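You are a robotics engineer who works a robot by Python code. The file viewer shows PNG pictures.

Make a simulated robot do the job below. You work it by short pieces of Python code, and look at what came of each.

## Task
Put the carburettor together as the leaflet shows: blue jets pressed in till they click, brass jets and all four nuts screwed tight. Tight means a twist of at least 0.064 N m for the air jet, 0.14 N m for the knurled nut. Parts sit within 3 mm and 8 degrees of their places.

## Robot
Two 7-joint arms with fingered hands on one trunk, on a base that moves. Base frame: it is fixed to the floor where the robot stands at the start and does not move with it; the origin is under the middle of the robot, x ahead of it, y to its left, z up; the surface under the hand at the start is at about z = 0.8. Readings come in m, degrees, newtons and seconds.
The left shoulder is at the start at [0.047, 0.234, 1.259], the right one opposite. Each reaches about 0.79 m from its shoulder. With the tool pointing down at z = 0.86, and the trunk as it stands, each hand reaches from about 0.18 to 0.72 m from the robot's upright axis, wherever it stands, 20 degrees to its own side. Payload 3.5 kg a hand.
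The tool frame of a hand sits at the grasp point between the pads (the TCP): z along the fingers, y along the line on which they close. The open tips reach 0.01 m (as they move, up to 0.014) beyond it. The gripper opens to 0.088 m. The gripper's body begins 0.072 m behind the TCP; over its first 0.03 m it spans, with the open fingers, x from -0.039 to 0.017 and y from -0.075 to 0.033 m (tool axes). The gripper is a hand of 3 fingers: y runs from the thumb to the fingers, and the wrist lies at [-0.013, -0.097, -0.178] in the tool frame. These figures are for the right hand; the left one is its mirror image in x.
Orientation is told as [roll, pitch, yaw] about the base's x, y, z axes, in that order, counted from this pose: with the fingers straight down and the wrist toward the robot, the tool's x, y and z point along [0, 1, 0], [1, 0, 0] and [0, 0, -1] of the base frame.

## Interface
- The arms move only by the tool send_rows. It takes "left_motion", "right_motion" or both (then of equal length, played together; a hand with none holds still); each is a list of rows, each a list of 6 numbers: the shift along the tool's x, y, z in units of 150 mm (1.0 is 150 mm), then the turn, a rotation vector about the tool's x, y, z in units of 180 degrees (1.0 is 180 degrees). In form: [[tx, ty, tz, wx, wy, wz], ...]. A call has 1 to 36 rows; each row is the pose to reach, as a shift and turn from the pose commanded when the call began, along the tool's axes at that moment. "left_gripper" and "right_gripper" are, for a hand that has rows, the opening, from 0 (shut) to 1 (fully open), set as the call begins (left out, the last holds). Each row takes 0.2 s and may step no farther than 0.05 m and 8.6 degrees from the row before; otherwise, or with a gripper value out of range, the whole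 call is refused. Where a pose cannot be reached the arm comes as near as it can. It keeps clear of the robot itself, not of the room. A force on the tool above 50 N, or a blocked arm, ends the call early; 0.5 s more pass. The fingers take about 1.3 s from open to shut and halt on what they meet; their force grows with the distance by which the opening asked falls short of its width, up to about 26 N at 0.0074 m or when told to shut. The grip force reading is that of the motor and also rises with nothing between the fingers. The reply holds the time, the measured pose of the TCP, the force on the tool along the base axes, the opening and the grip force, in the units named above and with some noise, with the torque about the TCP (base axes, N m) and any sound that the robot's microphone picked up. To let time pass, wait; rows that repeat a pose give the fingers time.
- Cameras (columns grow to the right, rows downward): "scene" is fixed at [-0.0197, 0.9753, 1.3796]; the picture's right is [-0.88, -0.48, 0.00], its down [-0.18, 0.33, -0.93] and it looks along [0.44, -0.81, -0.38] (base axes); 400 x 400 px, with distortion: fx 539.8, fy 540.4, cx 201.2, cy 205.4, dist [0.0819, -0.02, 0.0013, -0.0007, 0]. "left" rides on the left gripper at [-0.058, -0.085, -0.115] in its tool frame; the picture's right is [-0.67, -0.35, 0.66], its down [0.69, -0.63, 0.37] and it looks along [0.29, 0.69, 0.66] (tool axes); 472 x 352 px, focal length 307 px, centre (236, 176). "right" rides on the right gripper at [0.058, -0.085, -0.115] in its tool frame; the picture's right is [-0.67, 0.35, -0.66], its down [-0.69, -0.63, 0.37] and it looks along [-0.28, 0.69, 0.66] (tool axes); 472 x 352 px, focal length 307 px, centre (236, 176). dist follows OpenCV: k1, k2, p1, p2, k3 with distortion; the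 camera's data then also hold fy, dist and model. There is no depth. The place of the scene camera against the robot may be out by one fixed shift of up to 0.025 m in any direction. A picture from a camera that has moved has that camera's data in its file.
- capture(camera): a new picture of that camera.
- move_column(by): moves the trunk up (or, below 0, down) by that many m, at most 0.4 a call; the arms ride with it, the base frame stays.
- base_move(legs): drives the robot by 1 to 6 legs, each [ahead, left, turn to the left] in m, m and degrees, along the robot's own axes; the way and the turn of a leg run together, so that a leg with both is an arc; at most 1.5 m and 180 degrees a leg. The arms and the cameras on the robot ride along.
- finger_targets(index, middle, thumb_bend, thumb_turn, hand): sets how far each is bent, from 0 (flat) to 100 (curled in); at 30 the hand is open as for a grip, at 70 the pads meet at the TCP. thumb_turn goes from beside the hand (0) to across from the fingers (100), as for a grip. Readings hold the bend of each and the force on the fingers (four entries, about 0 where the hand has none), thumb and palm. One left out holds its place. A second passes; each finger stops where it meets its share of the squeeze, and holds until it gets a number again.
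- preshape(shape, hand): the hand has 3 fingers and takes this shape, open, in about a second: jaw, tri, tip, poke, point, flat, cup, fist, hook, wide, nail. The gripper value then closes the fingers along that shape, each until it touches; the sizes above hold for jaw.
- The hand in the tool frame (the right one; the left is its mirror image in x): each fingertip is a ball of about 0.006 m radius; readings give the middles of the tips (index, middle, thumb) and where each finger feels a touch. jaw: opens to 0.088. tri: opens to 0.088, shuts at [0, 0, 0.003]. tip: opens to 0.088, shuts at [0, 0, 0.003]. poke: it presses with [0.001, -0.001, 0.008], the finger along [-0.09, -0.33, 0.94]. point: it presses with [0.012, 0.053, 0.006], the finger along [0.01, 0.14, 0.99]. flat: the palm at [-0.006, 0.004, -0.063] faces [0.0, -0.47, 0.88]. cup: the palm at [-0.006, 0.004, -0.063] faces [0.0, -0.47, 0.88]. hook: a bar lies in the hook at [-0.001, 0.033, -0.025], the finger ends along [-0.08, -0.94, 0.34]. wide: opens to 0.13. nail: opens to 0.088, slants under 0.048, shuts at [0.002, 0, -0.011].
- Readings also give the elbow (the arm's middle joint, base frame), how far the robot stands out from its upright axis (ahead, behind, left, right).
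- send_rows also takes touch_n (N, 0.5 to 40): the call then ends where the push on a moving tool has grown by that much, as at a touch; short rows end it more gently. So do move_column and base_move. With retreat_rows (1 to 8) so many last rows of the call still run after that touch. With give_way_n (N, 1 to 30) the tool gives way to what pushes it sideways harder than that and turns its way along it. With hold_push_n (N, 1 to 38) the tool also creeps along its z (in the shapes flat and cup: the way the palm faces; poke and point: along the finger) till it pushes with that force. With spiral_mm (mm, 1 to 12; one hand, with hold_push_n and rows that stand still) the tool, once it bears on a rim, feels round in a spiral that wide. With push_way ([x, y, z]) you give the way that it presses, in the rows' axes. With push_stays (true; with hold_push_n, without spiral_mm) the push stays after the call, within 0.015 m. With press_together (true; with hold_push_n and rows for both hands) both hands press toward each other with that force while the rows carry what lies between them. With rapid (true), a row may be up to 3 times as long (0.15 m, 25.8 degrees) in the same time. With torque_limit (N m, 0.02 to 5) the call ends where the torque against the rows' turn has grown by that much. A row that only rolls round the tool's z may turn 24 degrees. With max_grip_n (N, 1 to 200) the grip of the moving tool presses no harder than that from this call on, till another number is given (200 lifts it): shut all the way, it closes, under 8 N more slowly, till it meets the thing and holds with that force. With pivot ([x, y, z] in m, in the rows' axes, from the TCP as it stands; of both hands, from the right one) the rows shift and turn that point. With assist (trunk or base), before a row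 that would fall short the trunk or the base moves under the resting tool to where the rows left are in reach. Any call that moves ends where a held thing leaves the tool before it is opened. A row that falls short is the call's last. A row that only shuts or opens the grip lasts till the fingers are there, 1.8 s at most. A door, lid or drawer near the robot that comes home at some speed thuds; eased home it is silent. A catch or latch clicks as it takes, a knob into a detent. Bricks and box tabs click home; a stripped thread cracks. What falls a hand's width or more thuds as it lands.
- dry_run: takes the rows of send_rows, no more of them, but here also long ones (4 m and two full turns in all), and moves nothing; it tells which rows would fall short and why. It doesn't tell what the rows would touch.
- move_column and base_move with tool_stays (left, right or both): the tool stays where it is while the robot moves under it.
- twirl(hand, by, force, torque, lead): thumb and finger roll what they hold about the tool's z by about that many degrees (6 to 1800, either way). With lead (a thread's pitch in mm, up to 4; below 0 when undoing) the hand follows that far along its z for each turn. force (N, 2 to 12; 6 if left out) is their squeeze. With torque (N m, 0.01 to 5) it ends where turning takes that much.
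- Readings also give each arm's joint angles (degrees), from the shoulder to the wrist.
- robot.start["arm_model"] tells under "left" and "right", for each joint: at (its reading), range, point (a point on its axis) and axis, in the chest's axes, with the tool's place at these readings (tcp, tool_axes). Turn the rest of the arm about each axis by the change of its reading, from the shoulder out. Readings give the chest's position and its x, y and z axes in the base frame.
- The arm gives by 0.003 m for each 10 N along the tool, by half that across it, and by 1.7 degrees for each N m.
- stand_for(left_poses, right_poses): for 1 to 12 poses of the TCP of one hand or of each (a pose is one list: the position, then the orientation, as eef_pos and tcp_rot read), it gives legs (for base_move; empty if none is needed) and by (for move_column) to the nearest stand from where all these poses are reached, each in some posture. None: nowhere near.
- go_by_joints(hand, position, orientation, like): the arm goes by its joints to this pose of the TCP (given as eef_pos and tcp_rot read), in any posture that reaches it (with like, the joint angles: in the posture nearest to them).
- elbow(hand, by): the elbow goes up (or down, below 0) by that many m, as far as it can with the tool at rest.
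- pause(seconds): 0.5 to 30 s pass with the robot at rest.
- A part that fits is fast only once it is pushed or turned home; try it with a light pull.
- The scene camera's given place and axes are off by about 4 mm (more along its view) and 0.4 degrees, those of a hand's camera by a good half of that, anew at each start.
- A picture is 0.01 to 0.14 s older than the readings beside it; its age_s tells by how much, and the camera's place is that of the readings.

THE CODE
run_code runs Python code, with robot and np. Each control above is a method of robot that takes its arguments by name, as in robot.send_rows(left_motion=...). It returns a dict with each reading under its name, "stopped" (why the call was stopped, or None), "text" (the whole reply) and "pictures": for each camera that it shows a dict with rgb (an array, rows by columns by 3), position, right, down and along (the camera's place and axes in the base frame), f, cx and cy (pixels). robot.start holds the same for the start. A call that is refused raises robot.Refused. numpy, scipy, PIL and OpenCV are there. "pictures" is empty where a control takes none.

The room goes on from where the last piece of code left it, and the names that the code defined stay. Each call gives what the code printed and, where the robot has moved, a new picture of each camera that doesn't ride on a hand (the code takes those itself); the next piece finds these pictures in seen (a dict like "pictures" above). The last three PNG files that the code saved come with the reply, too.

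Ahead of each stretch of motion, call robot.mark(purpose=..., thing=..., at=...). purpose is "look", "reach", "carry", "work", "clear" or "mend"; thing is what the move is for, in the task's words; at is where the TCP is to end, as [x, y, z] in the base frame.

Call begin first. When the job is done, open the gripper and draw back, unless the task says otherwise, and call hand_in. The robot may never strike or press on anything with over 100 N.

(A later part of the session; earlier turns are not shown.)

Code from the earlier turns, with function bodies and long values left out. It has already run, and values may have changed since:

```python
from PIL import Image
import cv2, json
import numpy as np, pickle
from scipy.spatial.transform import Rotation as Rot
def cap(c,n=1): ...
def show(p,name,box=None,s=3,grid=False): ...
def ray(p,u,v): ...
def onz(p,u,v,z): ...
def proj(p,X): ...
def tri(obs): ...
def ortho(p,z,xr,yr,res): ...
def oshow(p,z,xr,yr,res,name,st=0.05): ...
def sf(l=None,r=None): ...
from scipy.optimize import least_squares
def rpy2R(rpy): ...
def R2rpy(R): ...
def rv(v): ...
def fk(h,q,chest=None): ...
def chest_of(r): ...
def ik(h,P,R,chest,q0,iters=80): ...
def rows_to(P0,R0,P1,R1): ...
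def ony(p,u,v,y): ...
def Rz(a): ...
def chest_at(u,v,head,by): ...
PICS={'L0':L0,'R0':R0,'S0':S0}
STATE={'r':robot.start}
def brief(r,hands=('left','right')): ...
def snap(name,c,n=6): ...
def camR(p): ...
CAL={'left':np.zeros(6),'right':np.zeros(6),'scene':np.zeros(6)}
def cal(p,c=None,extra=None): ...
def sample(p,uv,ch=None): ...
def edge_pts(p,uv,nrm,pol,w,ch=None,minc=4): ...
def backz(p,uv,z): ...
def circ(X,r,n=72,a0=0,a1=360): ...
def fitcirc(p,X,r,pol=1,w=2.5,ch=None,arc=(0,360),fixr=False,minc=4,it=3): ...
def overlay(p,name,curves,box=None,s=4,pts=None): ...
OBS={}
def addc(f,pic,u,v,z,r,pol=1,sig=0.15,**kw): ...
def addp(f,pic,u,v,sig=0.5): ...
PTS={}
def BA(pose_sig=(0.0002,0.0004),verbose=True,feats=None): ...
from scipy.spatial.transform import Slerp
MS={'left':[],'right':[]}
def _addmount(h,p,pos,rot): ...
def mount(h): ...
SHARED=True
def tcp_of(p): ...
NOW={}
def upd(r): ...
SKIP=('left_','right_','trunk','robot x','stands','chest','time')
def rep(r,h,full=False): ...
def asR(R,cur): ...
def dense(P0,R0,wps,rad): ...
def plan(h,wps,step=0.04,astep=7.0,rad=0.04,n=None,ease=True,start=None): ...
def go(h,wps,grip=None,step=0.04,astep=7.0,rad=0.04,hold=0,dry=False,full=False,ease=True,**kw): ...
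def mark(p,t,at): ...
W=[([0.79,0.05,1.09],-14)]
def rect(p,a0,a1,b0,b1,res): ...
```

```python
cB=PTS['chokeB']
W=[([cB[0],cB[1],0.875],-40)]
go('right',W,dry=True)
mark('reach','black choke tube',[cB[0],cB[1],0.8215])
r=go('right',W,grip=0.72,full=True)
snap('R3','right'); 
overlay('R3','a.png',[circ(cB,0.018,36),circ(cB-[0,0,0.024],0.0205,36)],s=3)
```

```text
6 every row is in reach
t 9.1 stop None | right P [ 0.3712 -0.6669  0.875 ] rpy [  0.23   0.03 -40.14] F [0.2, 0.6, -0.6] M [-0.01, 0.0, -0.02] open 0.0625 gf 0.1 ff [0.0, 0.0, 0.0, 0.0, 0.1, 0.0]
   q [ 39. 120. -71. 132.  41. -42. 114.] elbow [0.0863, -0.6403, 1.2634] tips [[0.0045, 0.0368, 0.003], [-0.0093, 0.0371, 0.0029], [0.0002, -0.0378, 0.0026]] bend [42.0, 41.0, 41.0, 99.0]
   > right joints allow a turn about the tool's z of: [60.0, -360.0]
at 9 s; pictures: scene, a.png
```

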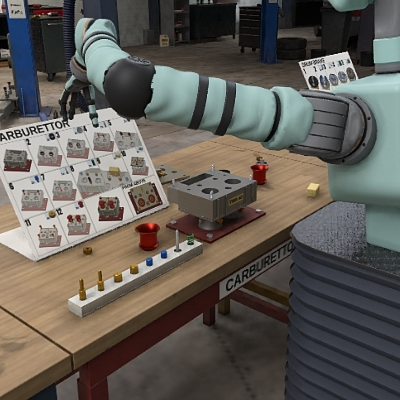

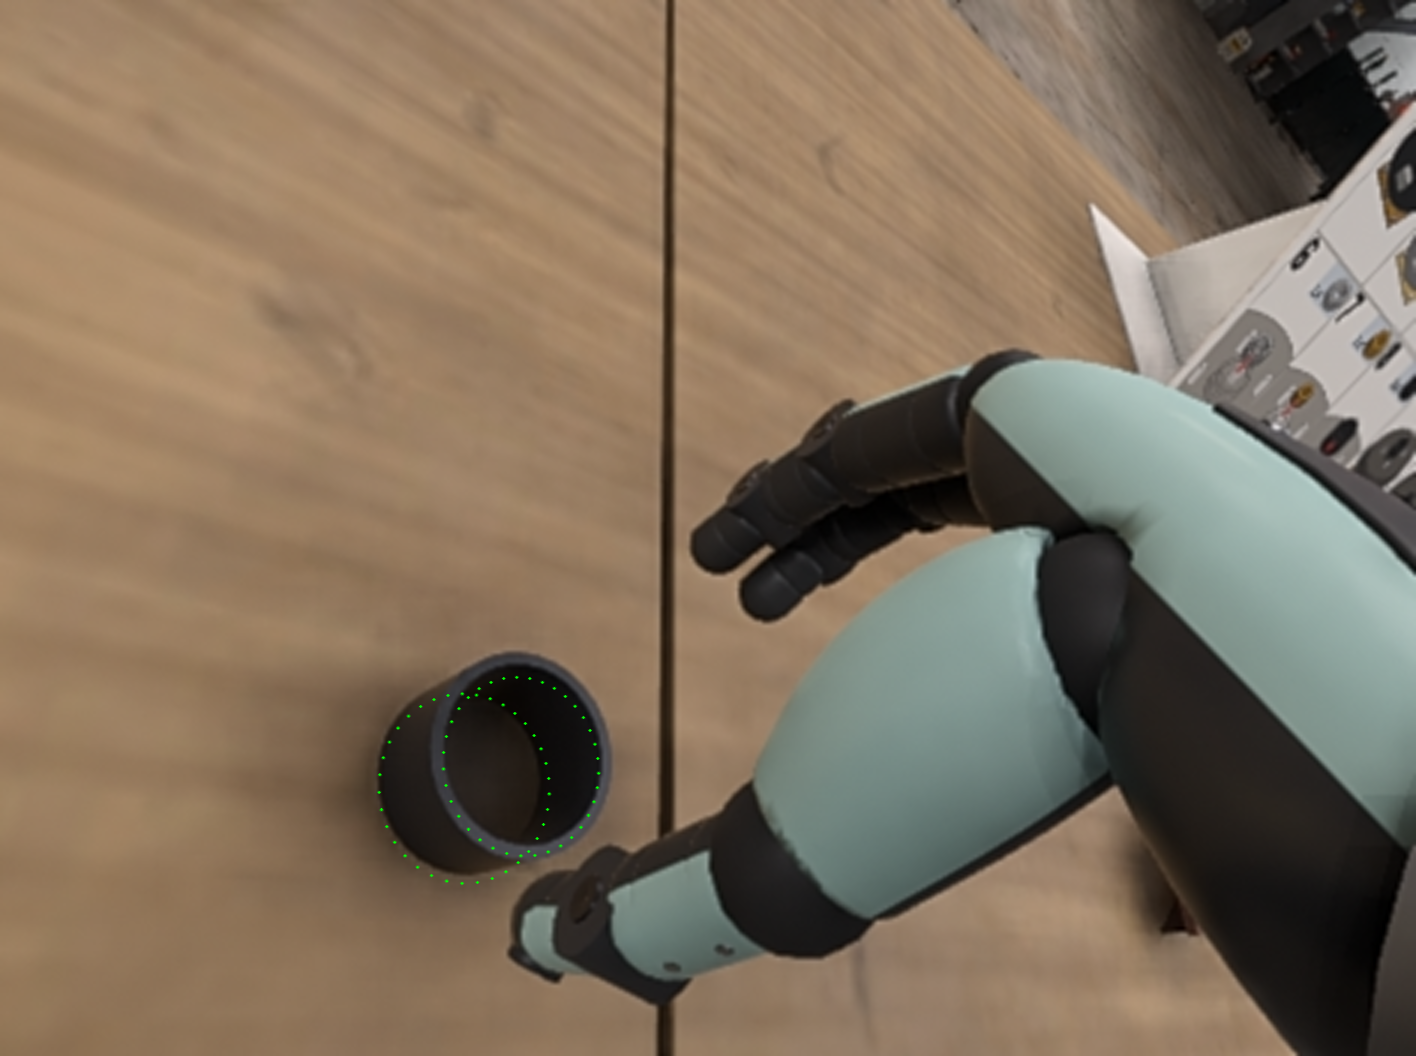

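```python
o=addc('chokeB','R3',173.5,251.5,0.8233,0.018,pol=1,sig=0.2,w=2.5)
o2=fitcirc('R3',o['X'],0.0205,pol=1,arc=(-130,20),w=2); print(o2['X'],o2['r'],o2['med'],o2['n'])
o3=fitcirc('R3',[o['X'][0],o['X'][1],0.7995],0.0205,pol=1,arc=(50,200),w=2.5); print(o3['X'],o3['r'],o3['med'],o3['n'])
def tipcurves(pn):
    p=PICS[pn]; P,R=tcp_of(p); out=[]
    for t in p['tips']:
        X=P+R@t; d=X-cal(p)['position']; d/=np.linalg.norm(d); a=np.cross(d,[0,0,1.]);a/=np.linalg.norm(a);b=np.cross(d,a)
        an=np.linspace(0,2*np.pi,24,endpoint=False)[:,None]; out.append(X+0.006*(np.cos(an)*a+np.sin(an)*b))
    return out
BA(verbose=False); print(PTS['chokeB'])
overlay('R3','a.png',tipcurves('R3')+[circ(o['X'],o['r'],36),circ(o2['X'],o2['r'],36),circ(o3['X'],o3['r'],36)],box=(110,150,290,340),s=7)
overlay('L3','b.png',tipcurves('L3'),box=(180,140,340,352),s=6)
print(mount('right')[0])
```

```text
chokeB R3 [ 0.3752 -0.6696  0.8233] r 0.01848 med 0.07 n 72
[ 0.3751 -0.6695  0.8233] 0.02124906727655116 0.09358079524645291 72
[ 0.375  -0.6693  0.7995] 0.021129568278260392 0.07089100184877643 71
cost 41.3 dof 77
left [ 0.4  -2.91  1.48] [-0.259  0.14   0.097] +- [1.77 1.56 1.78]
right [-0.02 -1.35 -0.15] [-0.239 -0.064  0.346] +- [1.67 1.46 1.58]
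scene [1.47 1.81 7.39] [-0.249 -0.13  -0.028] +- [5.38 6.2  6.63]
adj {'L0': 0.6, 'L1': 1.6, 'L2': 2.0, 'R0': 1.1, 'R1': 1.3, 'R2': 1.0, 'R3': 0.5, 'S0': 0.0}
[ 0.3737 -0.6714  0.8233]
[ 0.0574 -0.0851 -0.1146]
at 9 s; pictures: a.png, b.png
```

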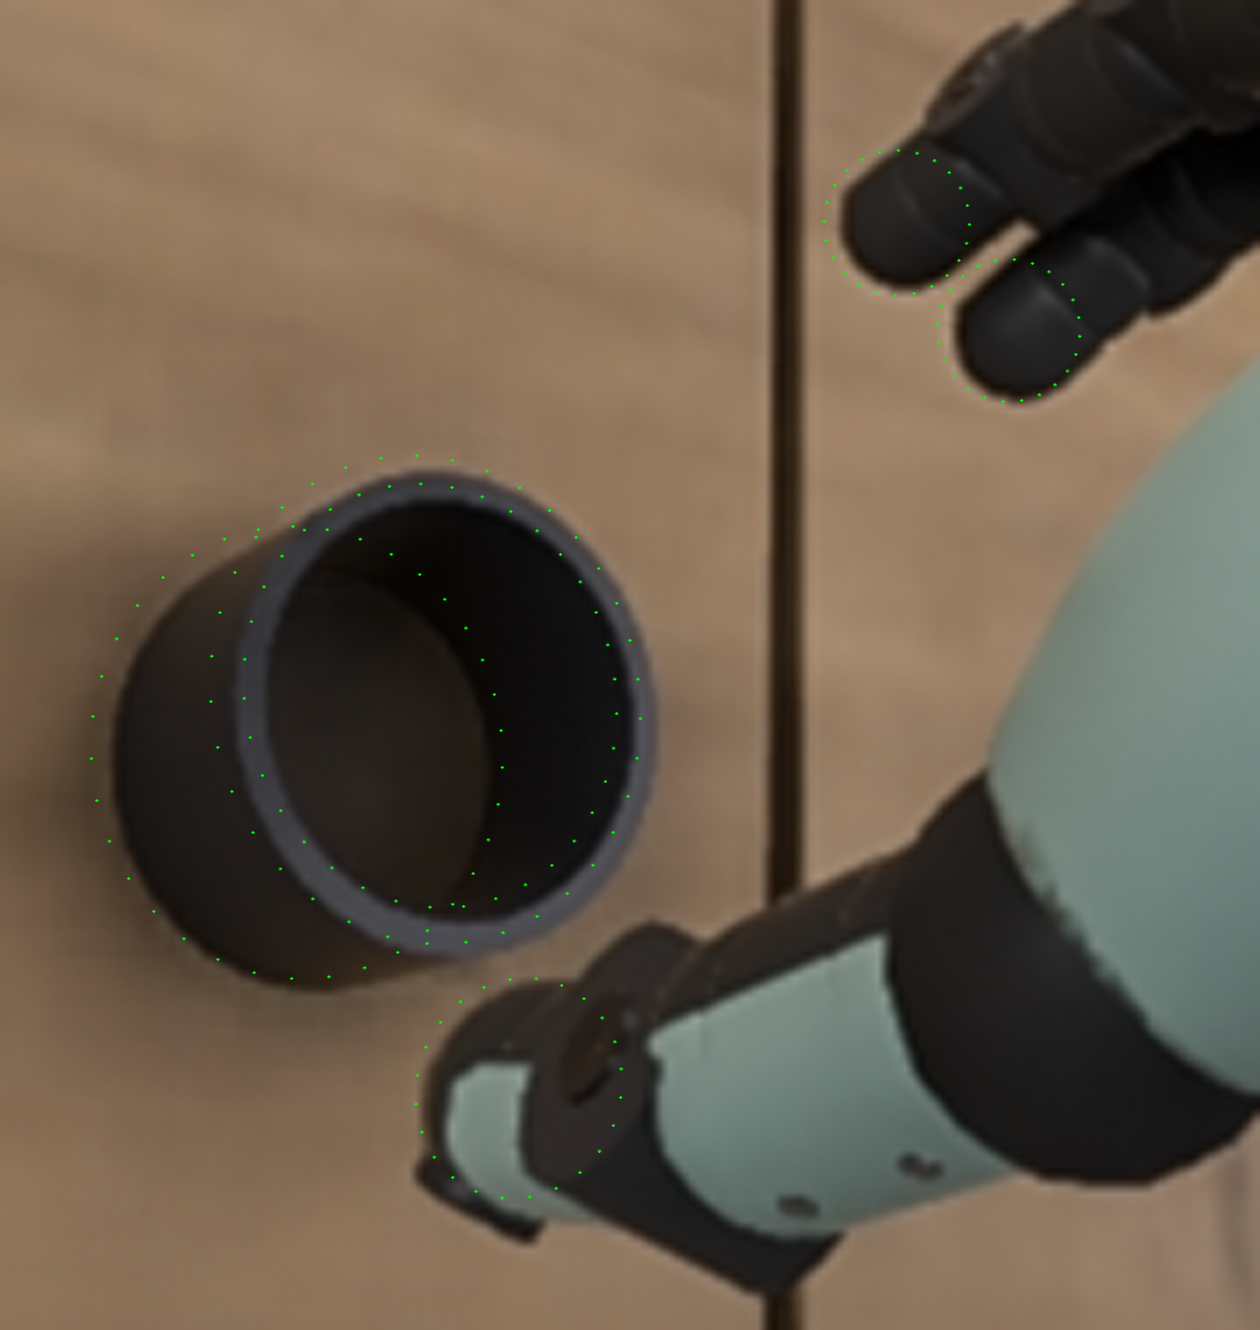

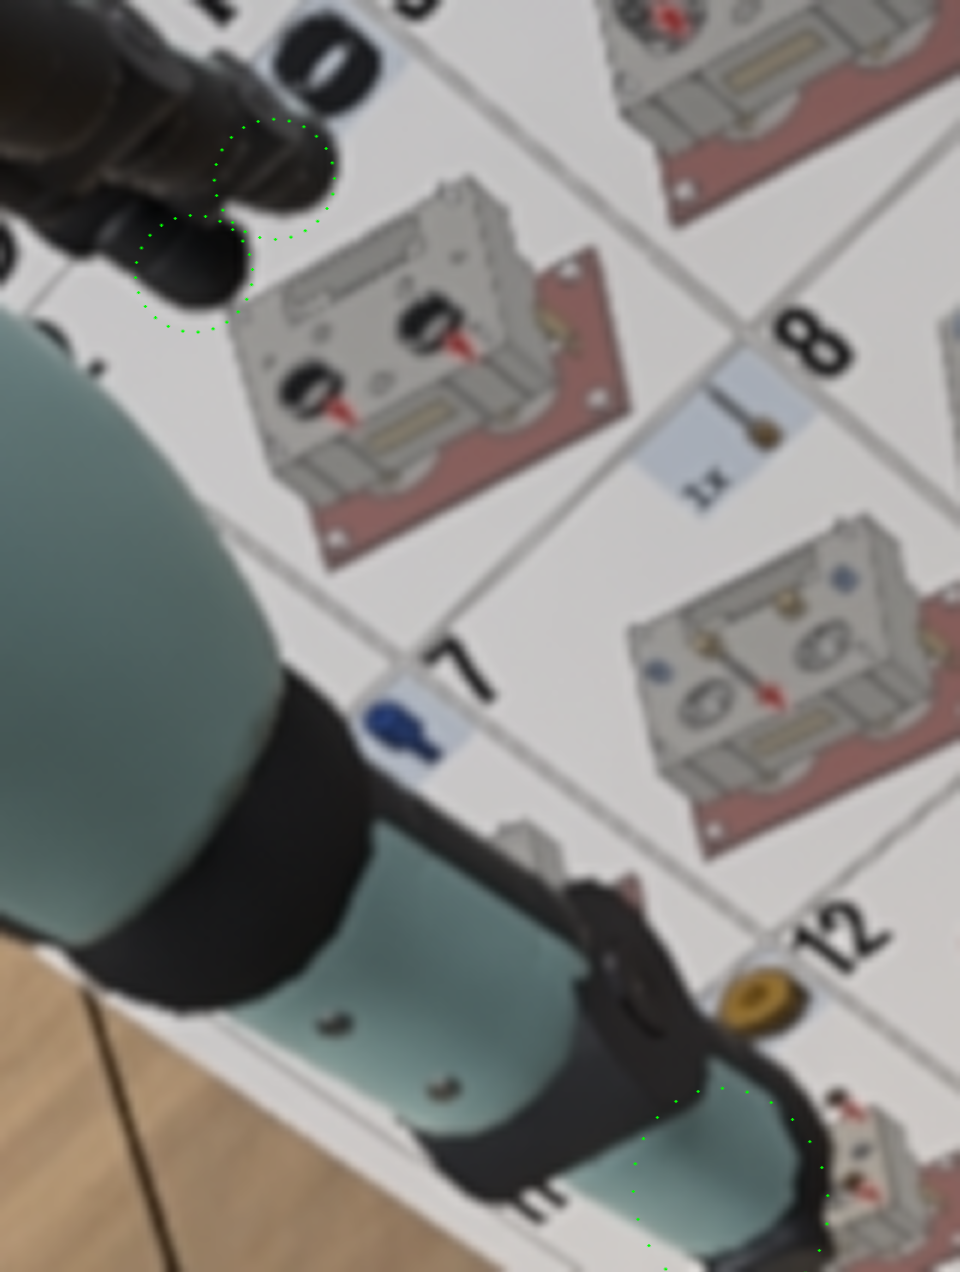

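```python
TIPOBS={}
def fittip(pn,i,u,v,a0,a1,r=0.0055,sig=0.6,pol=1,add=True):
    """a0..a1: picture angles (deg, 0=right, 90=down) of the free outline"""
    p=cal(pn); P,R=tcp_of(PICS[pn]); dist=np.linalg.norm(P+R@PICS[pn]['tips'][i]-p['position'])
    for k in range(3):
        o,d=ray(p,u,v); a=p['right']-d*(p['right']@d);a/=np.linalg.norm(a);b=np.cross(d,a)
        an=np.radians(np.linspace(a0,a1,40))[:,None]; X=o+d*dist
        uv=proj(p,X+r*(np.cos(an)*a+np.sin(an)*b)); n=uv-[u,v]; n/=np.linalg.norm(n,axis=1)[:,None]
        e,_=edge_pts(p,uv,n,pol,2.5 if k==0 else 1.5)
        D=np.array([ray(p,*q)[1] for q in e]); Q=np.stack([D@a,D@b],-1)/(D@d)[:,None]*dist
        s=least_squares(lambda x:(np.linalg.norm(Q-x[:2],axis=1)-x[2])*2000,[0,0,r],loss='cauchy',f_scale=0.3,x_scale=1e-3)
        r=s.x[2]; u,v=proj(p,X+s.x[0]*a+s.x[1]*b)[0]
    print(pn,i,'uv',round(u,2),round(v,2),'r',round(r,5),'med',round(np.median(abs(s.fun)),2),len(e),'pred',proj(p,P+R@PICS[pn]['tips'][i])[0])
    if add: TIPOBS[(pn,i)]=(u,v,sig)
fittip('R3',0,239.5,181.5,50,220); fittip('R3',1,255.5,197.5,45,215)
fittip('R0',0,246.5,168,70,230); fittip('R0',1,261,184,60,215)
fittip('L3',0,227.5,166.5,-40,100); fittip('L3',1,213,182.5,-30,120)
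fittip('L0',0,227.5,166.5,-40,100); fittip('L0',1,213,182.5,-30,120)
fittip('R3',2,186,305,165,275,r=0.006,add=False)
```

```text
R3 0 uv 239.19 181.25 r 0.0056 med 0.08 40 pred [237.6188 181.3389]
R3 1 uv 255.32 197.2 r 0.00568 med 0.08 40 pred [253.6039 196.6943]
R0 0 uv 246.52 168.07 r 0.00549 med 0.09 39 pred [244.8803 166.2829]
R0 1 uv 261.01 184.14 r 0.00558 med 0.1 40 pred [259.9564 183.1579]
L3 0 uv 227.12 166.51 r 0.00528 med 0.05 40 pred [225.2621 169.3845]
L3 1 uv 212.53 182.57 r 0.00537 med 0.08 40 pred [211.8699 185.1086]
L0 0 uv 227.02 166.36 r 0.00537 med 0.06 40 pred [225.165  169.2574]
L0 1 uv 212.62 182.64 r 0.00531 med 0.15 40 pred [211.778  184.9832]
R3 2 uv 187.44 308.03 r 0.00717 med 0.06 40 pred [183.7362 304.697 ]
at 9 s; pictures: none, as the robot has not moved
```

```python
PLANES=[['wellL','wellR','idleL','idleR','boreL','boreR','pump','ch_c1','ch_c2'],['cI1','cI2','cW1','cW2'],['studFL','studFR','studNL','studNR'],['boltNL','boltNR','boltFL','boltFR'],['chokeA','chokeB'],['ventAtop','ventBtop'],['nut1','nut2','nut3','nut4']]
ZPRI={}   # feature -> (z, sigma)
EXTRA=[]  # functions of point dict -> residuals
def BA(pose_sig=(0.00015,0.0003),verbose=False,show_=()):
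    from collections import Counter
    cnt=Counter(f for f,_ in OBS); fs=[f for f in cnt if cnt[f]>1]
    pics=sorted({p for f,p in OBS if f in fs}); cams=['left','right','scene']; nP=len(pics); fi={f:i for i,f in enumerate(fs)}
    X=np.array([PTS[f] if f in PTS else tri([(cal(p),o[0],o[1]) for (ff,p),o in OBS.items() if ff==f])[0] for f in fs])
    by={p:np.array([(fi[f],)+tuple(o) for (f,pp),o in OBS.items() if pp==p and f in fi]) for p in pics}
    sc=np.r_[[0.002]*3,[0.0045]*3,[0.002]*3,[0.0045]*3,[0.015]*3,[0.007]*3]; sp=np.r_[[pose_sig[0]]*3,[pose_sig[1]]*3]
    nC=18+6*nP; nT=nC+3
    x=np.r_[np.concatenate([CAL[c] for c in cams])/sc,np.zeros(6*nP),np.zeros(3),X.ravel()*1e3]
    tw={k:tcp_of(PICS[k[0]]) for k in TIPOBS}
    def tipres(x):
        C=(x[:18]*sc).reshape(3,6); out=[]
        for (pn,i),o in TIPOBS.items():
            p=PICS[pn]; P,R=tw[(pn,i)]; off=x[nC:nT]*0.0005*([1,1,1] if p['cam']=='right' else [-1,1,1])
            out.append((proj(cal(p,C[cams.index(p['cam'])],np.zeros(6)),P+R@(p['tips'][i]+off))[0]-o[:2])/o[2])
        return np.concatenate(out)
    def geo(x):
        Xs=x[nT:].reshape(-1,3)*1e-3; out=[]
        for pl in PLANES:
            z=[Xs[fi[f],2] for f in pl if f in fi]
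            if len(z)>1: out+=list((np.array(z)-np.mean(z))/0.00005)
        for f,(z,s) in ZPRI.items():
            if f in fi: out.append((Xs[fi[f],2]-z)/s)
        D={f:Xs[i] for f,i in fi.items()}
        for g in EXTRA: out+=list(g(D))
        return np.array(out)
    for it in range(8):
        rs=[x[:nT]]; Js=[np.eye(len(x))[:nT]]; d={}
        for i,pn in enumerate(pics):
            p=PICS[pn]; ci=cams.index(p['cam']); o=by[pn]; ids=o[:,0].astype(int); Xs=x[nT:].reshape(-1,3)[ids]*1e-3
            c=x[6*ci:6*ci+6]*sc[6*ci:6*ci+6]; a=x[18+6*i:24+6*i]*sp; q=cal(p,c,a); uv=proj(q,Xs); e=uv-o[:,1:3]; d[pn]=e
            n=np.linalg.norm(e,axis=1)/o[:,3]; w=np.repeat((1+n*n/4)**-0.25/o[:,3],2)
            J=np.zeros((2*len(o),len(x)))
            for k in range(6):
                dd=np.zeros(6);dd[k]=1e-6; g=((proj(cal(p,c+dd,a),Xs)-uv)/1e-6).ravel(); J[:,6*ci+k]=g*sc[6*ci+k]; J[:,18+6*i+k]=g*sp[k]
            for k in range(3):
                dd=np.zeros(3);dd[k]=1e-6; g=((proj(q,Xs+dd)-uv)/1e-3).ravel(); J[np.arange(2*len(o)),nT+3*np.repeat(ids,2)+k]=g
            rs.append(e.ravel()*w); Js.append(J*w[:,None])
        for fn,cols in [(tipres,list(range(12))+list(range(nC,nT))),(geo,range(nT,len(x)))]:
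            r0=fn(x); J=np.zeros((len(r0),len(x)))
            for k in cols:
                xx=x.copy();xx[k]+=1e-4; J[:,k]=(fn(xx)-r0)/1e-4
            rs.append(r0);Js.append(J)
        r_=np.concatenate(rs);J=np.vstack(Js); H=J.T@J; dx=-np.linalg.solve(H+1e-9*np.eye(len(x)),J.T@r_); x=x+dx
        if abs(dx).max()<3e-3: break
    sd=np.sqrt(np.diag(np.linalg.inv(H)))
    for i,c in enumerate(cams): CAL[c]=(x[:18]*sc)[6*i:6*i+6]
    for i,pn in enumerate(pics): PICS[pn]['adj']=x[18+6*i:24+6*i]*sp
    for i,f in enumerate(fs): PTS[f]=x[nT+3*i:nT+3+3*i]*1e-3
    print('cost',round(r_@r_,1),'dof',len(r_)-len(x),'tipoff',np.round(x[nC:nT]*0.5,2))
    for i,c in enumerate(cams[:2]): print(c,np.round(CAL[c][:3]*1e3,2),np.round(np.degrees(CAL[c][3:]),3),'+-',np.round((sd[:18]*sc)[6*i:6*i+3]*1e3,2))
    for i,f in enumerate(fs):
        if verbose or f in show_: print(f,PTS[f],np.round(sd[nT+3*i:nT+3+3*i],1),cnt[f])
    for pn in pics:
        for o,e in zip(by[pn],d[pn]):
            if np.linalg.norm(e)>3*o[3]: print('  off',fs[int(o[0])],pn,np.round(e,2))
    print('adj',{pn:round(float(np.linalg.norm(x[18+6*i:24+6*i])),1) for i,pn in enumerate(pics) if np.linalg.norm(x[18+6*i:24+6*i])>2})
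BA(verbose=True)
z=PTS['chokeB'][2]
o2=fitcirc('R3',PTS['chokeB'],0.021,pol=1,arc=(-130,20),w=2); print(o2['X'],o2['r'])
for zz in [0.797,0.799,0.801]:
    o3=fitcirc('R3',[o2['X'][0],o2['X'][1],zz],0.021,pol=1,arc=(50,200),w=3); print(o3['X'],o3['r'])
for pn,f,arc in [('R0','boreR',(0,360)),('L0','boreL',(0,360)),('L1','boreR',(0,360)),('L2','boreR',(0,360))]:
    o=fitcirc(pn,PTS[f],0.021,arc=arc); print(pn,o['X'],o['r'],o['med'],o['n'])
```

```text
cost 62.0 dof 121 tipoff [ 0.06  0.04 -0.01]
left [-0.46 -1.61  1.45] [-0.342  0.177  0.029] +- [0.58 0.52 1.28]
right [-0.92 -1.56 -0.45] [-0.158 -0.104  0.292] +- [0.57 0.59 0.93]
wellL [ 0.6065 -0.1566  0.8981] [1.2 0.6 1.2] 4
idleL [ 0.6149 -0.1175  0.8981] [1.2 0.7 1.2] 2
boreL [ 0.5637 -0.1333  0.8981] [1.1 0.6 1.2] 2
boreR [ 0.5446 -0.2215  0.8981] [1.1 0.5 1.2] 2
pump [ 0.5334 -0.173   0.8981] [1.1 0.6 1.2] 2
wellR [ 0.5937 -0.2174  0.8981] [1.1 0.5 1.2] 4
idleR [ 0.5853 -0.2567  0.8981] [1.1 0.5 1.2] 3
cI1 [ 0.9154 -0.3122  0.8058] [1.9 0.9 1.6] 4
cW1 [ 0.9001 -0.3494  0.8058] [1.9 0.9 1.6] 3
cW2 [ 0.8763 -0.4067  0.8058] [1.8 0.9 1.6] 3
cI2 [ 0.8608 -0.4435  0.8058] [1.7 0.9 1.6] 4
boltNL [ 0.5309 -0.0701  0.8113] [1.4 1.  1.6] 2
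boltFL [ 0.6487 -0.0946  0.8113] [1.7 1.1 1.6] 2
boltNR [ 0.4891 -0.2662  0.8113] [1.3 0.9 1.6] 2
boltFR [ 0.6063 -0.2911  0.8113] [1.3 0.7 1.6] 2
studFR [ 0.6292 -0.2731  0.9148] [1.3 0.6 1.4] 3
studFL [ 0.6604 -0.1197  0.9148] [1.6 1.  1.4] 2
studNL [ 0.5381 -0.094   0.9148] [1.3 0.9 1.4] 2
studNR [ 0.5058 -0.2467  0.9148] [1.4 0.7 1.4] 2
rackc2 [ 0.5141 -0.0052  0.8215] [1.5 1.1 2.2] 2
ventAtop [ 0.732  -0.2704  0.8341] [1.7 0.8 2. ] 4
ventBtop [ 0.6284 -0.6196  0.8341] [2.2 1.1 2. ] 2
nut3 [ 0.5535 -0.3701  0.8104] [1.5 0.8 1.7] 2
nut4 [ 0.6738 -0.7033  0.8104] [2.  1.5 1.7] 3
nut1 [0.7438 0.123  0.8104] [2.  1.5 1.7] 2
ch_c1 [ 0.6398 -0.2466  0.8981] [1.3 0.7 1.2] 3
ch_c2 [ 0.6099 -0.2402  0.8981] [1.2 0.6 1.2] 3
leafBR [ 0.7267 -0.2014  0.8029] [2.  0.9 2.9] 3
leafTR [ 0.8752 -0.2326  1.0624] [2.5 0.8 1.5] 3
leafBL [0.816  0.211  0.8003] [2.6 1.8 2.4] 2
foot [ 0.9134 -0.2423  0.8012] [4.2 1.2 3.9] 3
chokeA [ 0.6984 -0.473   0.8233] [2.  0.7 1.7] 3
chokeB [ 0.3742 -0.6702  0.8233] [0.7 1.1 1.7] 3
adj {'L2': 2.2}
[ 0.3741 -0.6701  0.8233] 0.021168291898595013
[ 0.3745 -0.6713  0.797 ] 0.021332737510941533
[ 0.3742 -0.6702  0.799 ] 0.0211118401810944
[ 0.3739 -0.6691  0.801 ] 0.020890936105261278
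R0 [ 0.5446 -0.2215  0.8981] 0.021064037416201928 0.08507788089085766 72
L0 [ 0.5637 -0.1332  0.8981] 0.020956639539856128 0.04416446667245788 43
L1 [ 0.5449 -0.2213  0.8981] 0.021082253526400536 0.04944994063928882 29
L2 [ 0.5447 -0.2213  0.8981] 0.02126613861690981 0.06576270225051226 36
at 9 s; pictures: none, as the robot has not moved
```

```python
def tcp_for(X,R,off):
    """TCP that puts the tool-frame point off at X"""
    return np.array(X)-asR(R,None)@np.array(off)
def grip(h,val,n=1,**kw):
    r=upd(robot.send_rows(**{h+'_motion':[[0.]*6]*n,h+'_gripper':float(val)},**kw)); rep(r,h,True); return r
cB=PTS['chokeB'].copy()
G=tcp_for(cB-[0,0,0.006],-40,[-0.0012,0,0.003])
mark('reach','black choke tube',G)
r=go('right',[(G+[0,0,0.02],-40),(G,-40)],step=0.025,rad=0.01)
print(NOW['right'][0]-G)
r=grip('right',0,max_grip_n=10)
snap('R4','right')
overlay('R4','a.png',tipcurves('R4')+[circ(cB,0.0185,36)],box=(140,140,320,340),s=6)
```

```text
t 10.2 stop None | right P [ 0.3753 -0.6701  0.8213] rpy [ -0.33  -0.03 -40.25] F [-0.3, -0.5, 0.7] M [-0.01, 0.03, 0.01] open 0.0627 gf 0.2 ff [0.0, 0.0, 0.0, 0.0, 0.1, 0.0]
   > right joints allow a turn about the tool's z of: [60.0, -310.0]
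[ 0.0004 -0.0008  0.001 ]
t 11.9 stop None | right P [ 0.3754 -0.6701  0.8215] rpy [ -0.34  -0.07 -40.21] F [-0.1, 0.0, -0.1] M [-0.01, -0.01, 0.01] open 0.0365 gf 5.2 ff [3.0, 1.4, 0.0, 0.1, 4.4, 0.0]
   q [ 36. 110. -73. 127.  32. -46. 121.] elbow [0.1099, -0.6619, 1.2205] tips [[0.0045, 0.0222, 0.0033], [-0.0096, 0.0219, 0.0034], [-0.0005, -0.027, 0.0028]] bend [56.0, 56.0, 53.0, 100.0]
   > left_mean force: [-0.11, -0.1, 0.21]
   > right_mean force: [-0.04, 0.04, 0.19]
   > right_touch: [[0.004, 0.0188, 0.0028], [-0.009, 0.0169, 0.0034], [-0.0008, -0.0229, 0.0025]]
   > right joints allow a turn about the tool's z of: [60.0, -310.0]
at 12 s; pictures: scene, a.png
```

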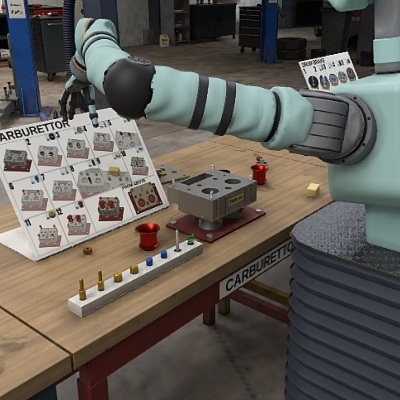

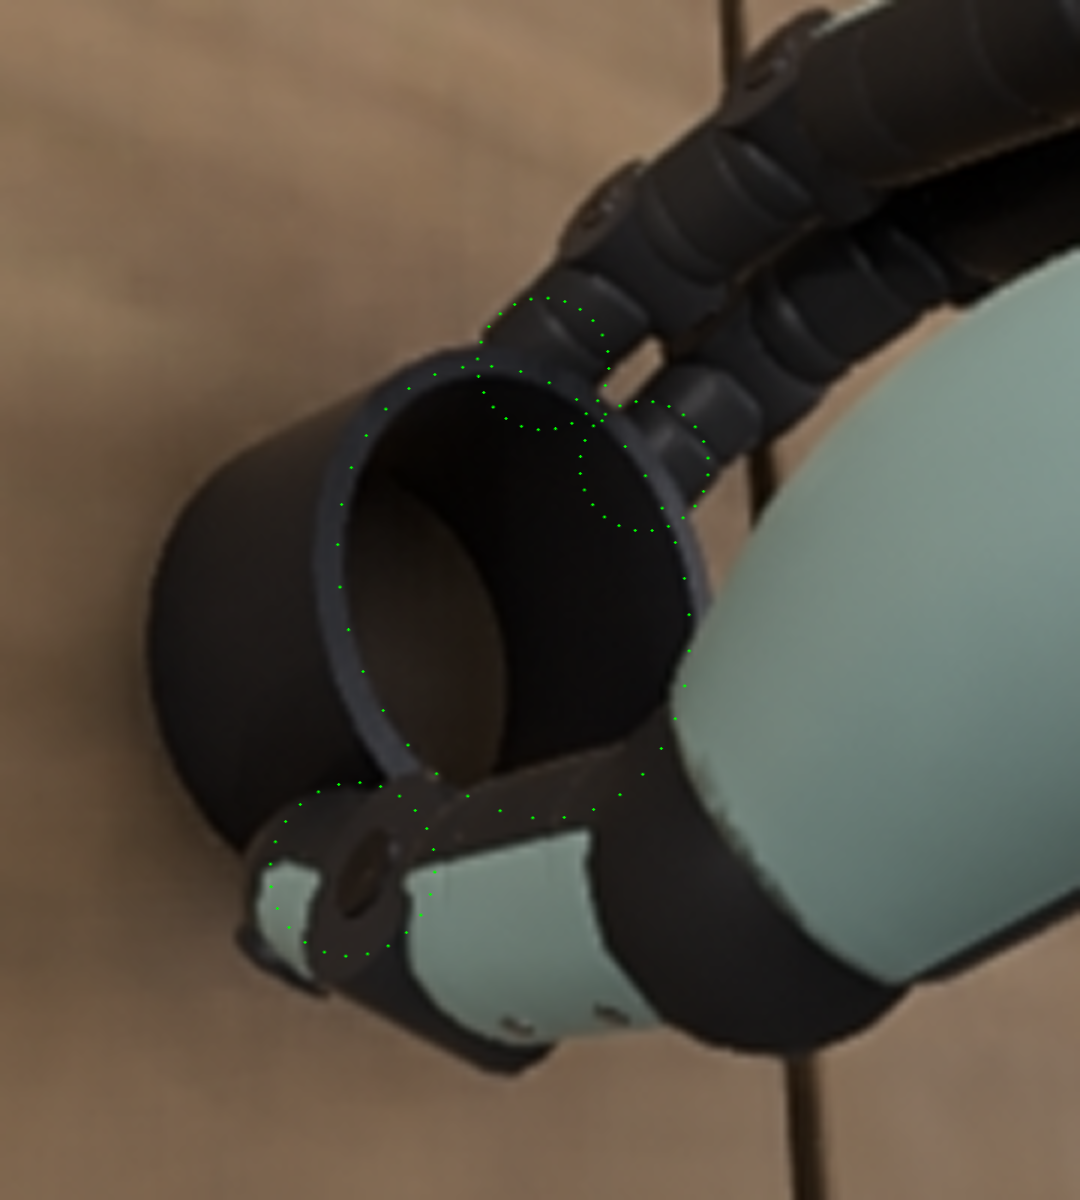

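```python
o=fitcirc('R4',cB,0.0185,arc=(-70,150)); print(o['X'],o['r'],o['med'],o['n'])
o3=fitcirc('R4',[cB[0],cB[1],0.799],0.0211,arc=(45,165),fixr=True); print(o3['X'],o3['r'],o3['med'],o3['n'])
P,R=tcp_of(PICS['R4'])
HT=R.T@(o['X']-P); HB=R.T@(np.r_[o['X'][:2],0.799]-P); print(HT,HB)
def upright(yaw,axis_tool):
    """tool rotation with this yaw that makes the held part's axis (tool frame, pointing down) vertical"""
    R=rpy2R([0,0,yaw]); a=R@axis_tool/np.linalg.norm(axis_tool); return rv(np.cross(a,[0,0,-1.]))@R
Rg=upright(0,HB-HT); T=tcp_for(PTS['boreL']+[0,0,0.012],Rg,HB); print(T,R2rpy(Rg))
W=[(P+[0,0,0.07],-40),([0.44,-0.45,0.975],-25),(T+[0,0,0.04],Rg),(T,Rg)]
go('right',W,dry=True,rad=0.05)
mark('carry','black choke tube',T-[0,0,0.022])
r=go('right',W,rad=0.05,full=True); print(NOW['right'][0]-T)
snap('R5','right')
def held(pn,pts,r,n=36):
    P,R=tcp_of(PICS[pn]); return [P+circ(X,rr,n)@R.T for X,rr in zip(pts,r)]
overlay('R5','a.png',held('R5',[HT,HB],[0.0185,0.0211])+[circ(PTS['boreL'],0.0212,36)],s=3)
overlay('R5','b.png',held('R5',[HT,HB],[0.0185,0.0211])+[circ(PTS['boreL'],0.0212,36)],box=(120,160,290,330),s=7)
```

```text
[ 0.3733 -0.6706  0.8233] 0.01855506170435041 0.0912534948737004 67
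[ 0.3732 -0.6702  0.799 ] 0.0211 0.07700946654330453 57
[-0.0017 -0.0013 -0.0018] [-0.0016 -0.0013  0.0225]
[ 0.5649 -0.1316  0.9326] [-0.3378 -0.0714  0.0002]
19 right hand would fall short: row 12, 13, 14, 15, 16, 17, 18, 19 (row 12: joint 1, 2 at its end (1 is at the shoulder); short by 0.03 m and 2.0 degrees; another posture of the arm reaches the last pose; with assist the robot looks for a place from which the rows are in reach)
t 17.2 stop None | right P [ 0.4782 -0.3495  0.9752] rpy [  0.22  -0.06 -16.44] F [0.4, 0.5, -0.6] M [0.05, 0.03, 0.01] open 0.0338 gf 10.4 ff [5.3, 3.3, 0.0, 0.1, 8.5, 0.0]
   q [-67. 146.  81. 138.  86. -88. 132.] elbow [0.2862, -0.5858, 1.2582] tips [[0.0053, 0.0205, 0.0028], [-0.0098, 0.0212, 0.0032], [-0.0005, -0.027, 0.0028]] bend [57.0, 56.0, 55.0, 100.0]
   > right_touch: [[0.003, 0.0167, 0.0033], [-0.0081, 0.0167, 0.0028], [-0.0015, -0.0223, 0.0016]]
   > right hand out of reach, approached as far as the arm can: row 12 (row 12: joint 1, 2 at its end (1 is at the shoulder); short by 0.029 m and 2.0 degrees)
   > right joints allow a turn about the tool's z of: [0.0, -50.0]
[-0.0868 -0.2179  0.0426]
at 17 s; pictures: scene, a.png, b.png
```

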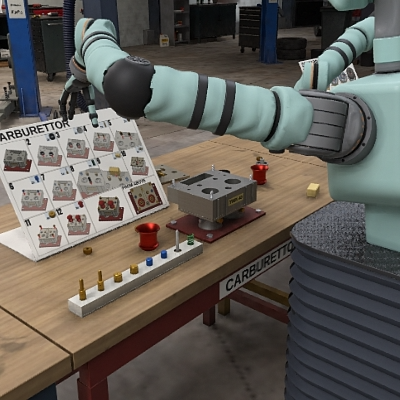

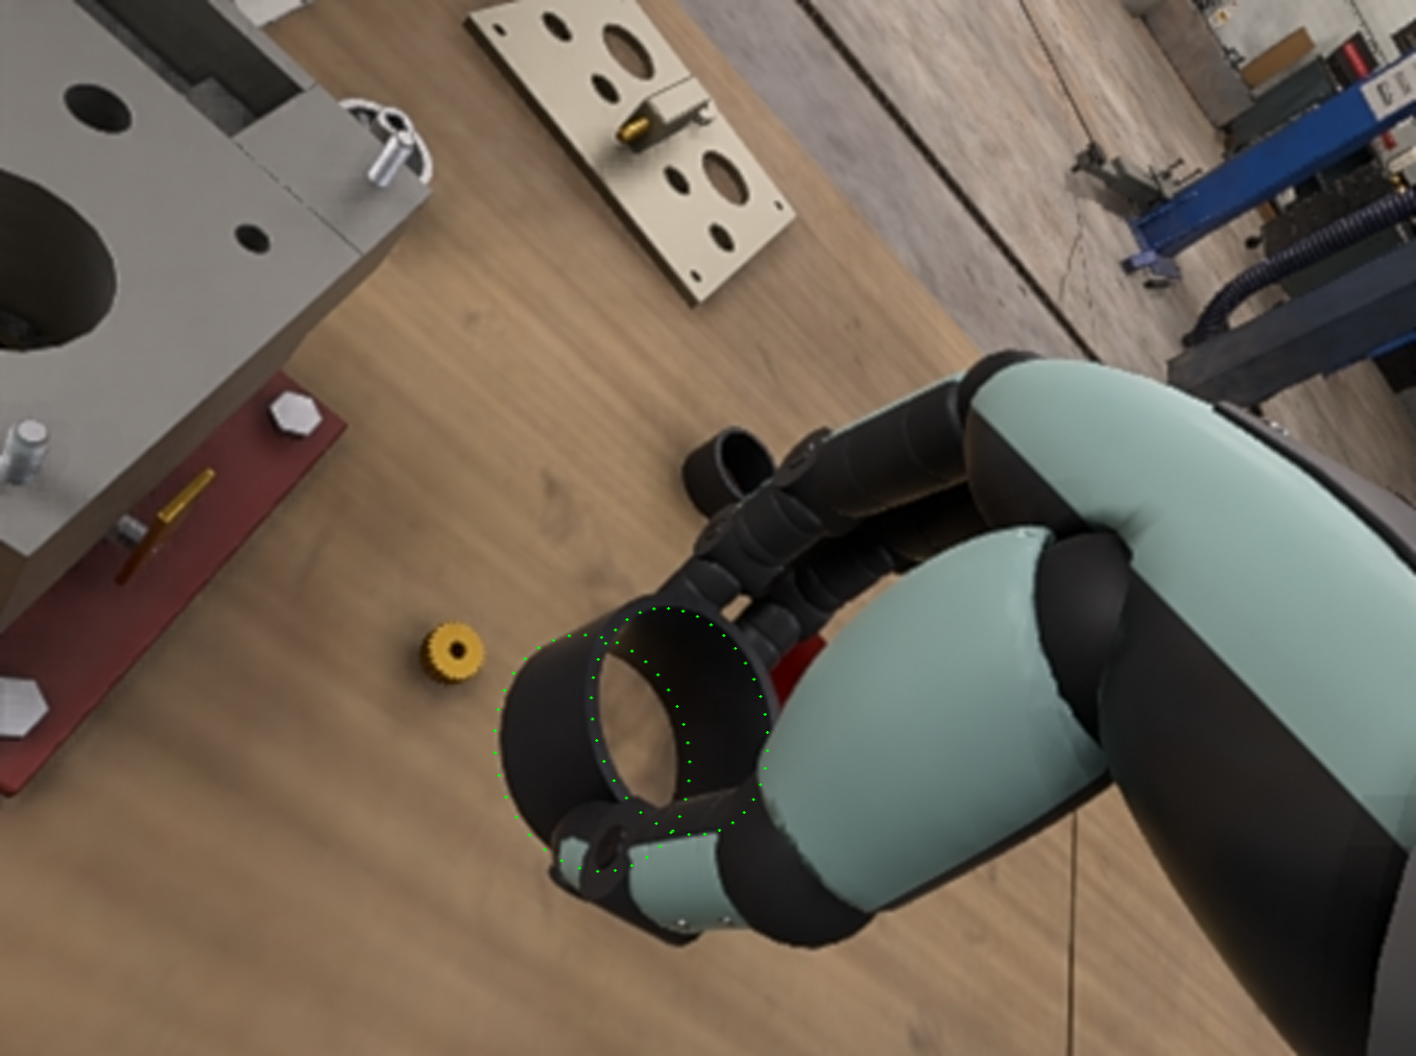

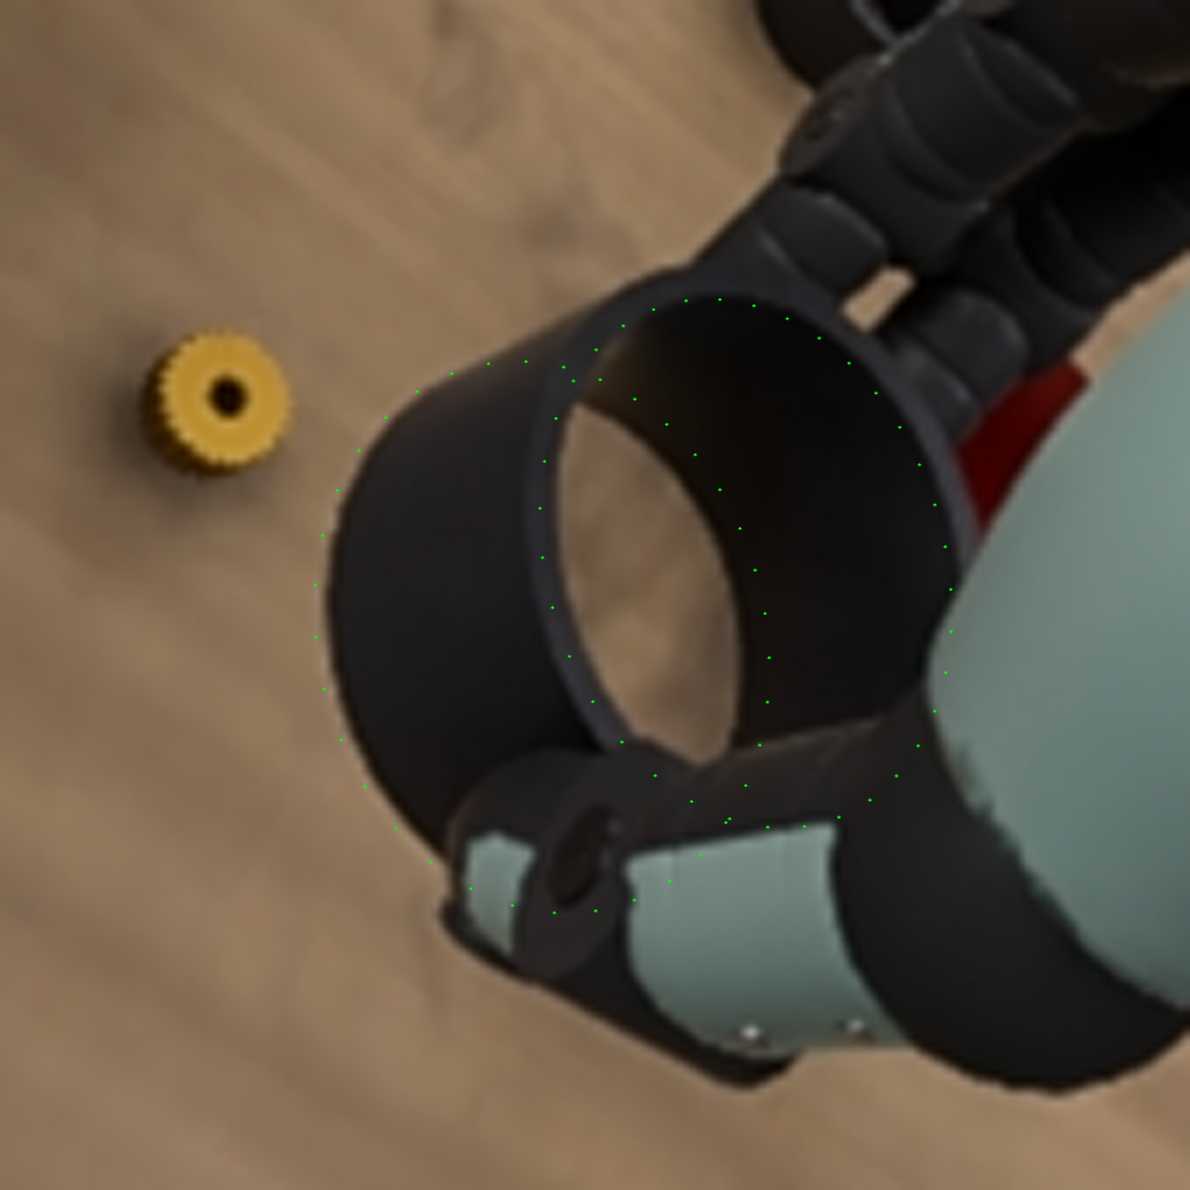

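```python
r=STATE['r']; ch=chest_of(r); q0=np.array(r['right_joint angles']); print(ch[0],q0)
def jpath(h,q0,q1,ch,n=10):
    for t in np.linspace(0,1,n+1):
        P,R,pts,_=fk(h,q0+(q1-q0)*t,ch); print(round(t,1),np.round(P,3),np.round(R2rpy(R)),'elb',np.round(pts[3],2),'wr',np.round(pts[5],2))
for tgt,seed in [([0.565,-0.132,1.0],[85,22,-67,100,85,-109,114]),([0.50,-0.33,0.99],[70,50,-60,130,85,-100,110]),([0.565,-0.132,1.0],[40,22,-50,100,60,-109,114])]:
    q1,e=ik('right',np.array(tgt),rpy2R([0,0,0]),ch,seed); print(tgt,np.round(q1),e); jpath('right',q0,q1,ch)
```

```text
[ 0.143  -0.1282  1.1406] [-66.8 146.4  81.1 137.5  86.  -88.3 132.1]
[0.565, -0.132, 1.0] [  94.   24.  -66.  110.   93. -119.  128.] 6.218549661483199e-06
0.0 [ 0.479 -0.348  0.979] [  0.  -0. -17.] elb [ 0.29 -0.58  1.26] wr [ 0.38 -0.33  1.16]
0.1 [ 0.503 -0.461  1.031] [ -3. -11. -32.] elb [ 0.23 -0.61  1.29] wr [ 0.39 -0.4   1.19]
0.2 [ 0.495 -0.556  1.073] [  2. -16. -47.] elb [ 0.16 -0.63  1.28] wr [ 0.39 -0.46  1.22]
0.3 [ 0.475 -0.622  1.081] [  9. -14. -60.] elb [ 0.12 -0.65  1.24] wr [ 0.37 -0.52  1.23]
0.4 [ 0.469 -0.649  1.056] [ 16.  -7. -67.] elb [ 0.1  -0.67  1.18] wr [ 0.37 -0.56  1.21]
0.5 [ 0.492 -0.629  1.015] [ 20.   3. -67.] elb [ 0.13 -0.67  1.12] wr [ 0.39 -0.58  1.18]
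0.6 [ 0.537 -0.562  0.983] [ 24.  11. -59.] elb [ 0.18 -0.66  1.07] wr [ 0.43 -0.55  1.16]
0.7 [ 0.582 -0.457  0.973] [ 25.  14. -46.] elb [ 0.26 -0.63  1.04] wr [ 0.48 -0.48  1.15]
0.8 [ 0.604 -0.335  0.983] [ 23.  13. -30.] elb [ 0.35 -0.58  1.05] wr [ 0.51 -0.37  1.16]
0.9 [ 0.595 -0.22   0.996] [ 15.   8. -15.] elb [ 0.41 -0.51  1.09] wr [ 0.51 -0.26  1.18]
1.0 [ 0.565 -0.132  1.   ] [ 0. -0.  0.] elb [ 0.45 -0.43  1.14] wr [ 0.47 -0.14  1.18]
[0.5, -0.33, 0.99] [  76.   65.  -56.  141.   91. -107.  113.] 3.0503901745572604e-05
0.0 [ 0.479 -0.348  0.979] [  0.  -0. -17.] elb [ 0.29 -0.58  1.26] wr [ 0.38 -0.33  1.16]
0.1 [ 0.488 -0.427  1.01 ] [ -6.  -7. -24.] elb [ 0.24 -0.6   1.29] wr [ 0.38 -0.37  1.17]
0.2 [ 0.482 -0.494  1.039] [ -8. -12. -31.] elb [ 0.2  -0.61  1.3 ] wr [ 0.37 -0.42  1.19]
0.3 [ 0.468 -0.544  1.055] [ -6. -14. -39.] elb [ 0.15 -0.63  1.29] wr [ 0.36 -0.45  1.2 ]
0.4 [ 0.455 -0.572  1.054] [ -3. -14. -44.] elb [ 0.12 -0.65  1.26] wr [ 0.35 -0.48  1.2 ]
0.5 [ 0.452 -0.576  1.039] [  1. -10. -46.] elb [ 0.12 -0.66  1.22] wr [ 0.35 -0.5   1.2 ]
0.6 [ 0.461 -0.555  1.019] [  5.  -6. -43.] elb [ 0.13 -0.67  1.18] wr [ 0.36 -0.5   1.18]
0.7 [ 0.478 -0.512  1.002] [  8.  -2. -36.] elb [ 0.16 -0.67  1.15] wr [ 0.37 -0.48  1.17]
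0.8 [ 0.495 -0.454  0.993] [  8.  -0. -26.] elb [ 0.21 -0.67  1.12] wr [ 0.39 -0.44  1.17]
0.9 [ 0.503 -0.389  0.99 ] [  6.   0. -14.] elb [ 0.27 -0.65  1.12] wr [ 0.4  -0.4   1.17]
1.0 [ 0.5  -0.33  0.99] [-0. -0. -0.] elb [ 0.33 -0.62  1.14] wr [ 0.4  -0.34  1.17]
[0.565, -0.132, 1.0] [  73.    8.  -44.  109.   94. -156.  132.] 7.044961862604949e-05
0.0 [ 0.479 -0.348  0.979] [  0.  -0. -17.] elb [ 0.29 -0.58  1.26] wr [ 0.38 -0.33  1.16]
0.1 [ 0.502 -0.475  1.036] [ -4. -12. -33.] elb [ 0.22 -0.61  1.28] wr [ 0.39 -0.4   1.19]
0.2 [ 0.483 -0.584  1.079] [ -1. -18. -50.] elb [ 0.15 -0.64  1.27] wr [ 0.38 -0.48  1.22]
0.3 [ 0.446 -0.661  1.082] [  4. -17. -65.] elb [ 0.1  -0.66  1.22] wr [ 0.36 -0.54  1.22]
0.4 [ 0.422 -0.697  1.044] [  8. -10. -74.] elb [ 0.08 -0.67  1.15] wr [ 0.35 -0.59  1.2 ]
0.5 [ 0.432 -0.685  0.985] [ 10.   0. -76.] elb [ 0.1  -0.66  1.08] wr [ 0.37 -0.6   1.16]
0.6 [ 0.475 -0.626  0.933] [ 11.  10. -70.] elb [ 0.15 -0.64  1.01] wr [ 0.41 -0.58  1.12]
0.7 [ 0.532 -0.525  0.91 ] [ 12.  16. -57.] elb [ 0.23 -0.61  0.97] wr [ 0.46 -0.51  1.1 ]
0.8 [ 0.578 -0.398  0.922] [ 13.  16. -39.] elb [ 0.31 -0.55  0.96] wr [ 0.51 -0.41  1.11]
0.9 [ 0.592 -0.261  0.958] [  9.  10. -20.] elb [ 0.38 -0.47  0.98] wr [ 0.52 -0.28  1.14]
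1.0 [ 0.565 -0.132  1.   ] [-0. -0. -0.] elb [ 0.43 -0.38  1.02] wr [ 0.47 -0.14  1.18]
at 17 s; pictures: none, as the robot has not moved
```

```python
q1,e=ik('right',np.array([0.565,-0.132,0.985]),rpy2R([0,0,0]),ch,[88,22,-67,105,88,-115,120]); print(q1)
qv,e=ik('right',np.array([0.46,-0.56,1.0]),rpy2R([0,0,-30]),ch,[10,100,5,138,88,-95,125]); print(qv,e)
jpath('right',q0,qv,ch,5); jpath('right',qv,q1,ch,8)
```

```text
[  92.096    23.6485  -66.8332  109.7542   90.5508 -119.1208  128.1619]
[ 14.4221  96.8857   0.9467 134.3048  91.1971 -90.4637  97.9796] 9.416969278605637e-05
0.0 [ 0.479 -0.348  0.979] [  0.  -0. -17.] elb [ 0.29 -0.58  1.26] wr [ 0.38 -0.33  1.16]
0.2 [ 0.488 -0.442  1.012] [ -8.  -7. -23.] elb [ 0.24 -0.6   1.29] wr [ 0.39 -0.39  1.18]
0.4 [ 0.478 -0.518  1.039] [-10. -10. -30.] elb [ 0.18 -0.62  1.29] wr [ 0.38 -0.44  1.2 ]
0.6 [ 0.46  -0.566  1.045] [ -9.  -9. -35.] elb [ 0.13 -0.64  1.27] wr [ 0.37 -0.48  1.21]
0.8 [ 0.452 -0.581  1.028] [ -5.  -5. -35.] elb [ 0.11 -0.66  1.23] wr [ 0.36 -0.51  1.2 ]
1.0 [ 0.46 -0.56  1.  ] [  0.  -0. -30.] elb [ 0.12 -0.67  1.18] wr [ 0.37 -0.52  1.18]
0.0 [ 0.46 -0.56  1.  ] [  0.  -0. -30.] elb [ 0.12 -0.67  1.18] wr [ 0.37 -0.52  1.18]
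0.1 [ 0.484 -0.542  0.985] [  7.   3. -32.] elb [ 0.15 -0.67  1.13] wr [ 0.39 -0.52  1.16]
0.2 [ 0.513 -0.507  0.972] [ 13.   6. -32.] elb [ 0.19 -0.67  1.09] wr [ 0.42 -0.51  1.15]
0.4 [ 0.542 -0.457  0.965] [ 16.   8. -29.] elb [ 0.23 -0.65  1.07] wr [ 0.45 -0.48  1.14]
0.5 [ 0.567 -0.394  0.964] [ 18.  10. -24.] elb [ 0.29 -0.63  1.06] wr [ 0.48 -0.43  1.14]
0.6 [ 0.582 -0.324  0.968] [ 17.  10. -18.] elb [ 0.34 -0.59  1.06] wr [ 0.5  -0.36  1.15]
0.8 [ 0.585 -0.254  0.975] [ 14.   8. -12.] elb [ 0.39 -0.54  1.07] wr [ 0.5  -0.29  1.16]
0.9 [ 0.579 -0.189  0.981] [ 8.  5. -6.] elb [ 0.43 -0.49  1.1 ] wr [ 0.49 -0.22  1.16]
1.0 [ 0.565 -0.132  0.985] [ 0. -0.  0.] elb [ 0.45 -0.43  1.13] wr [ 0.47 -0.14  1.16]
at 17 s; pictures: none, as the robot has not moved
```

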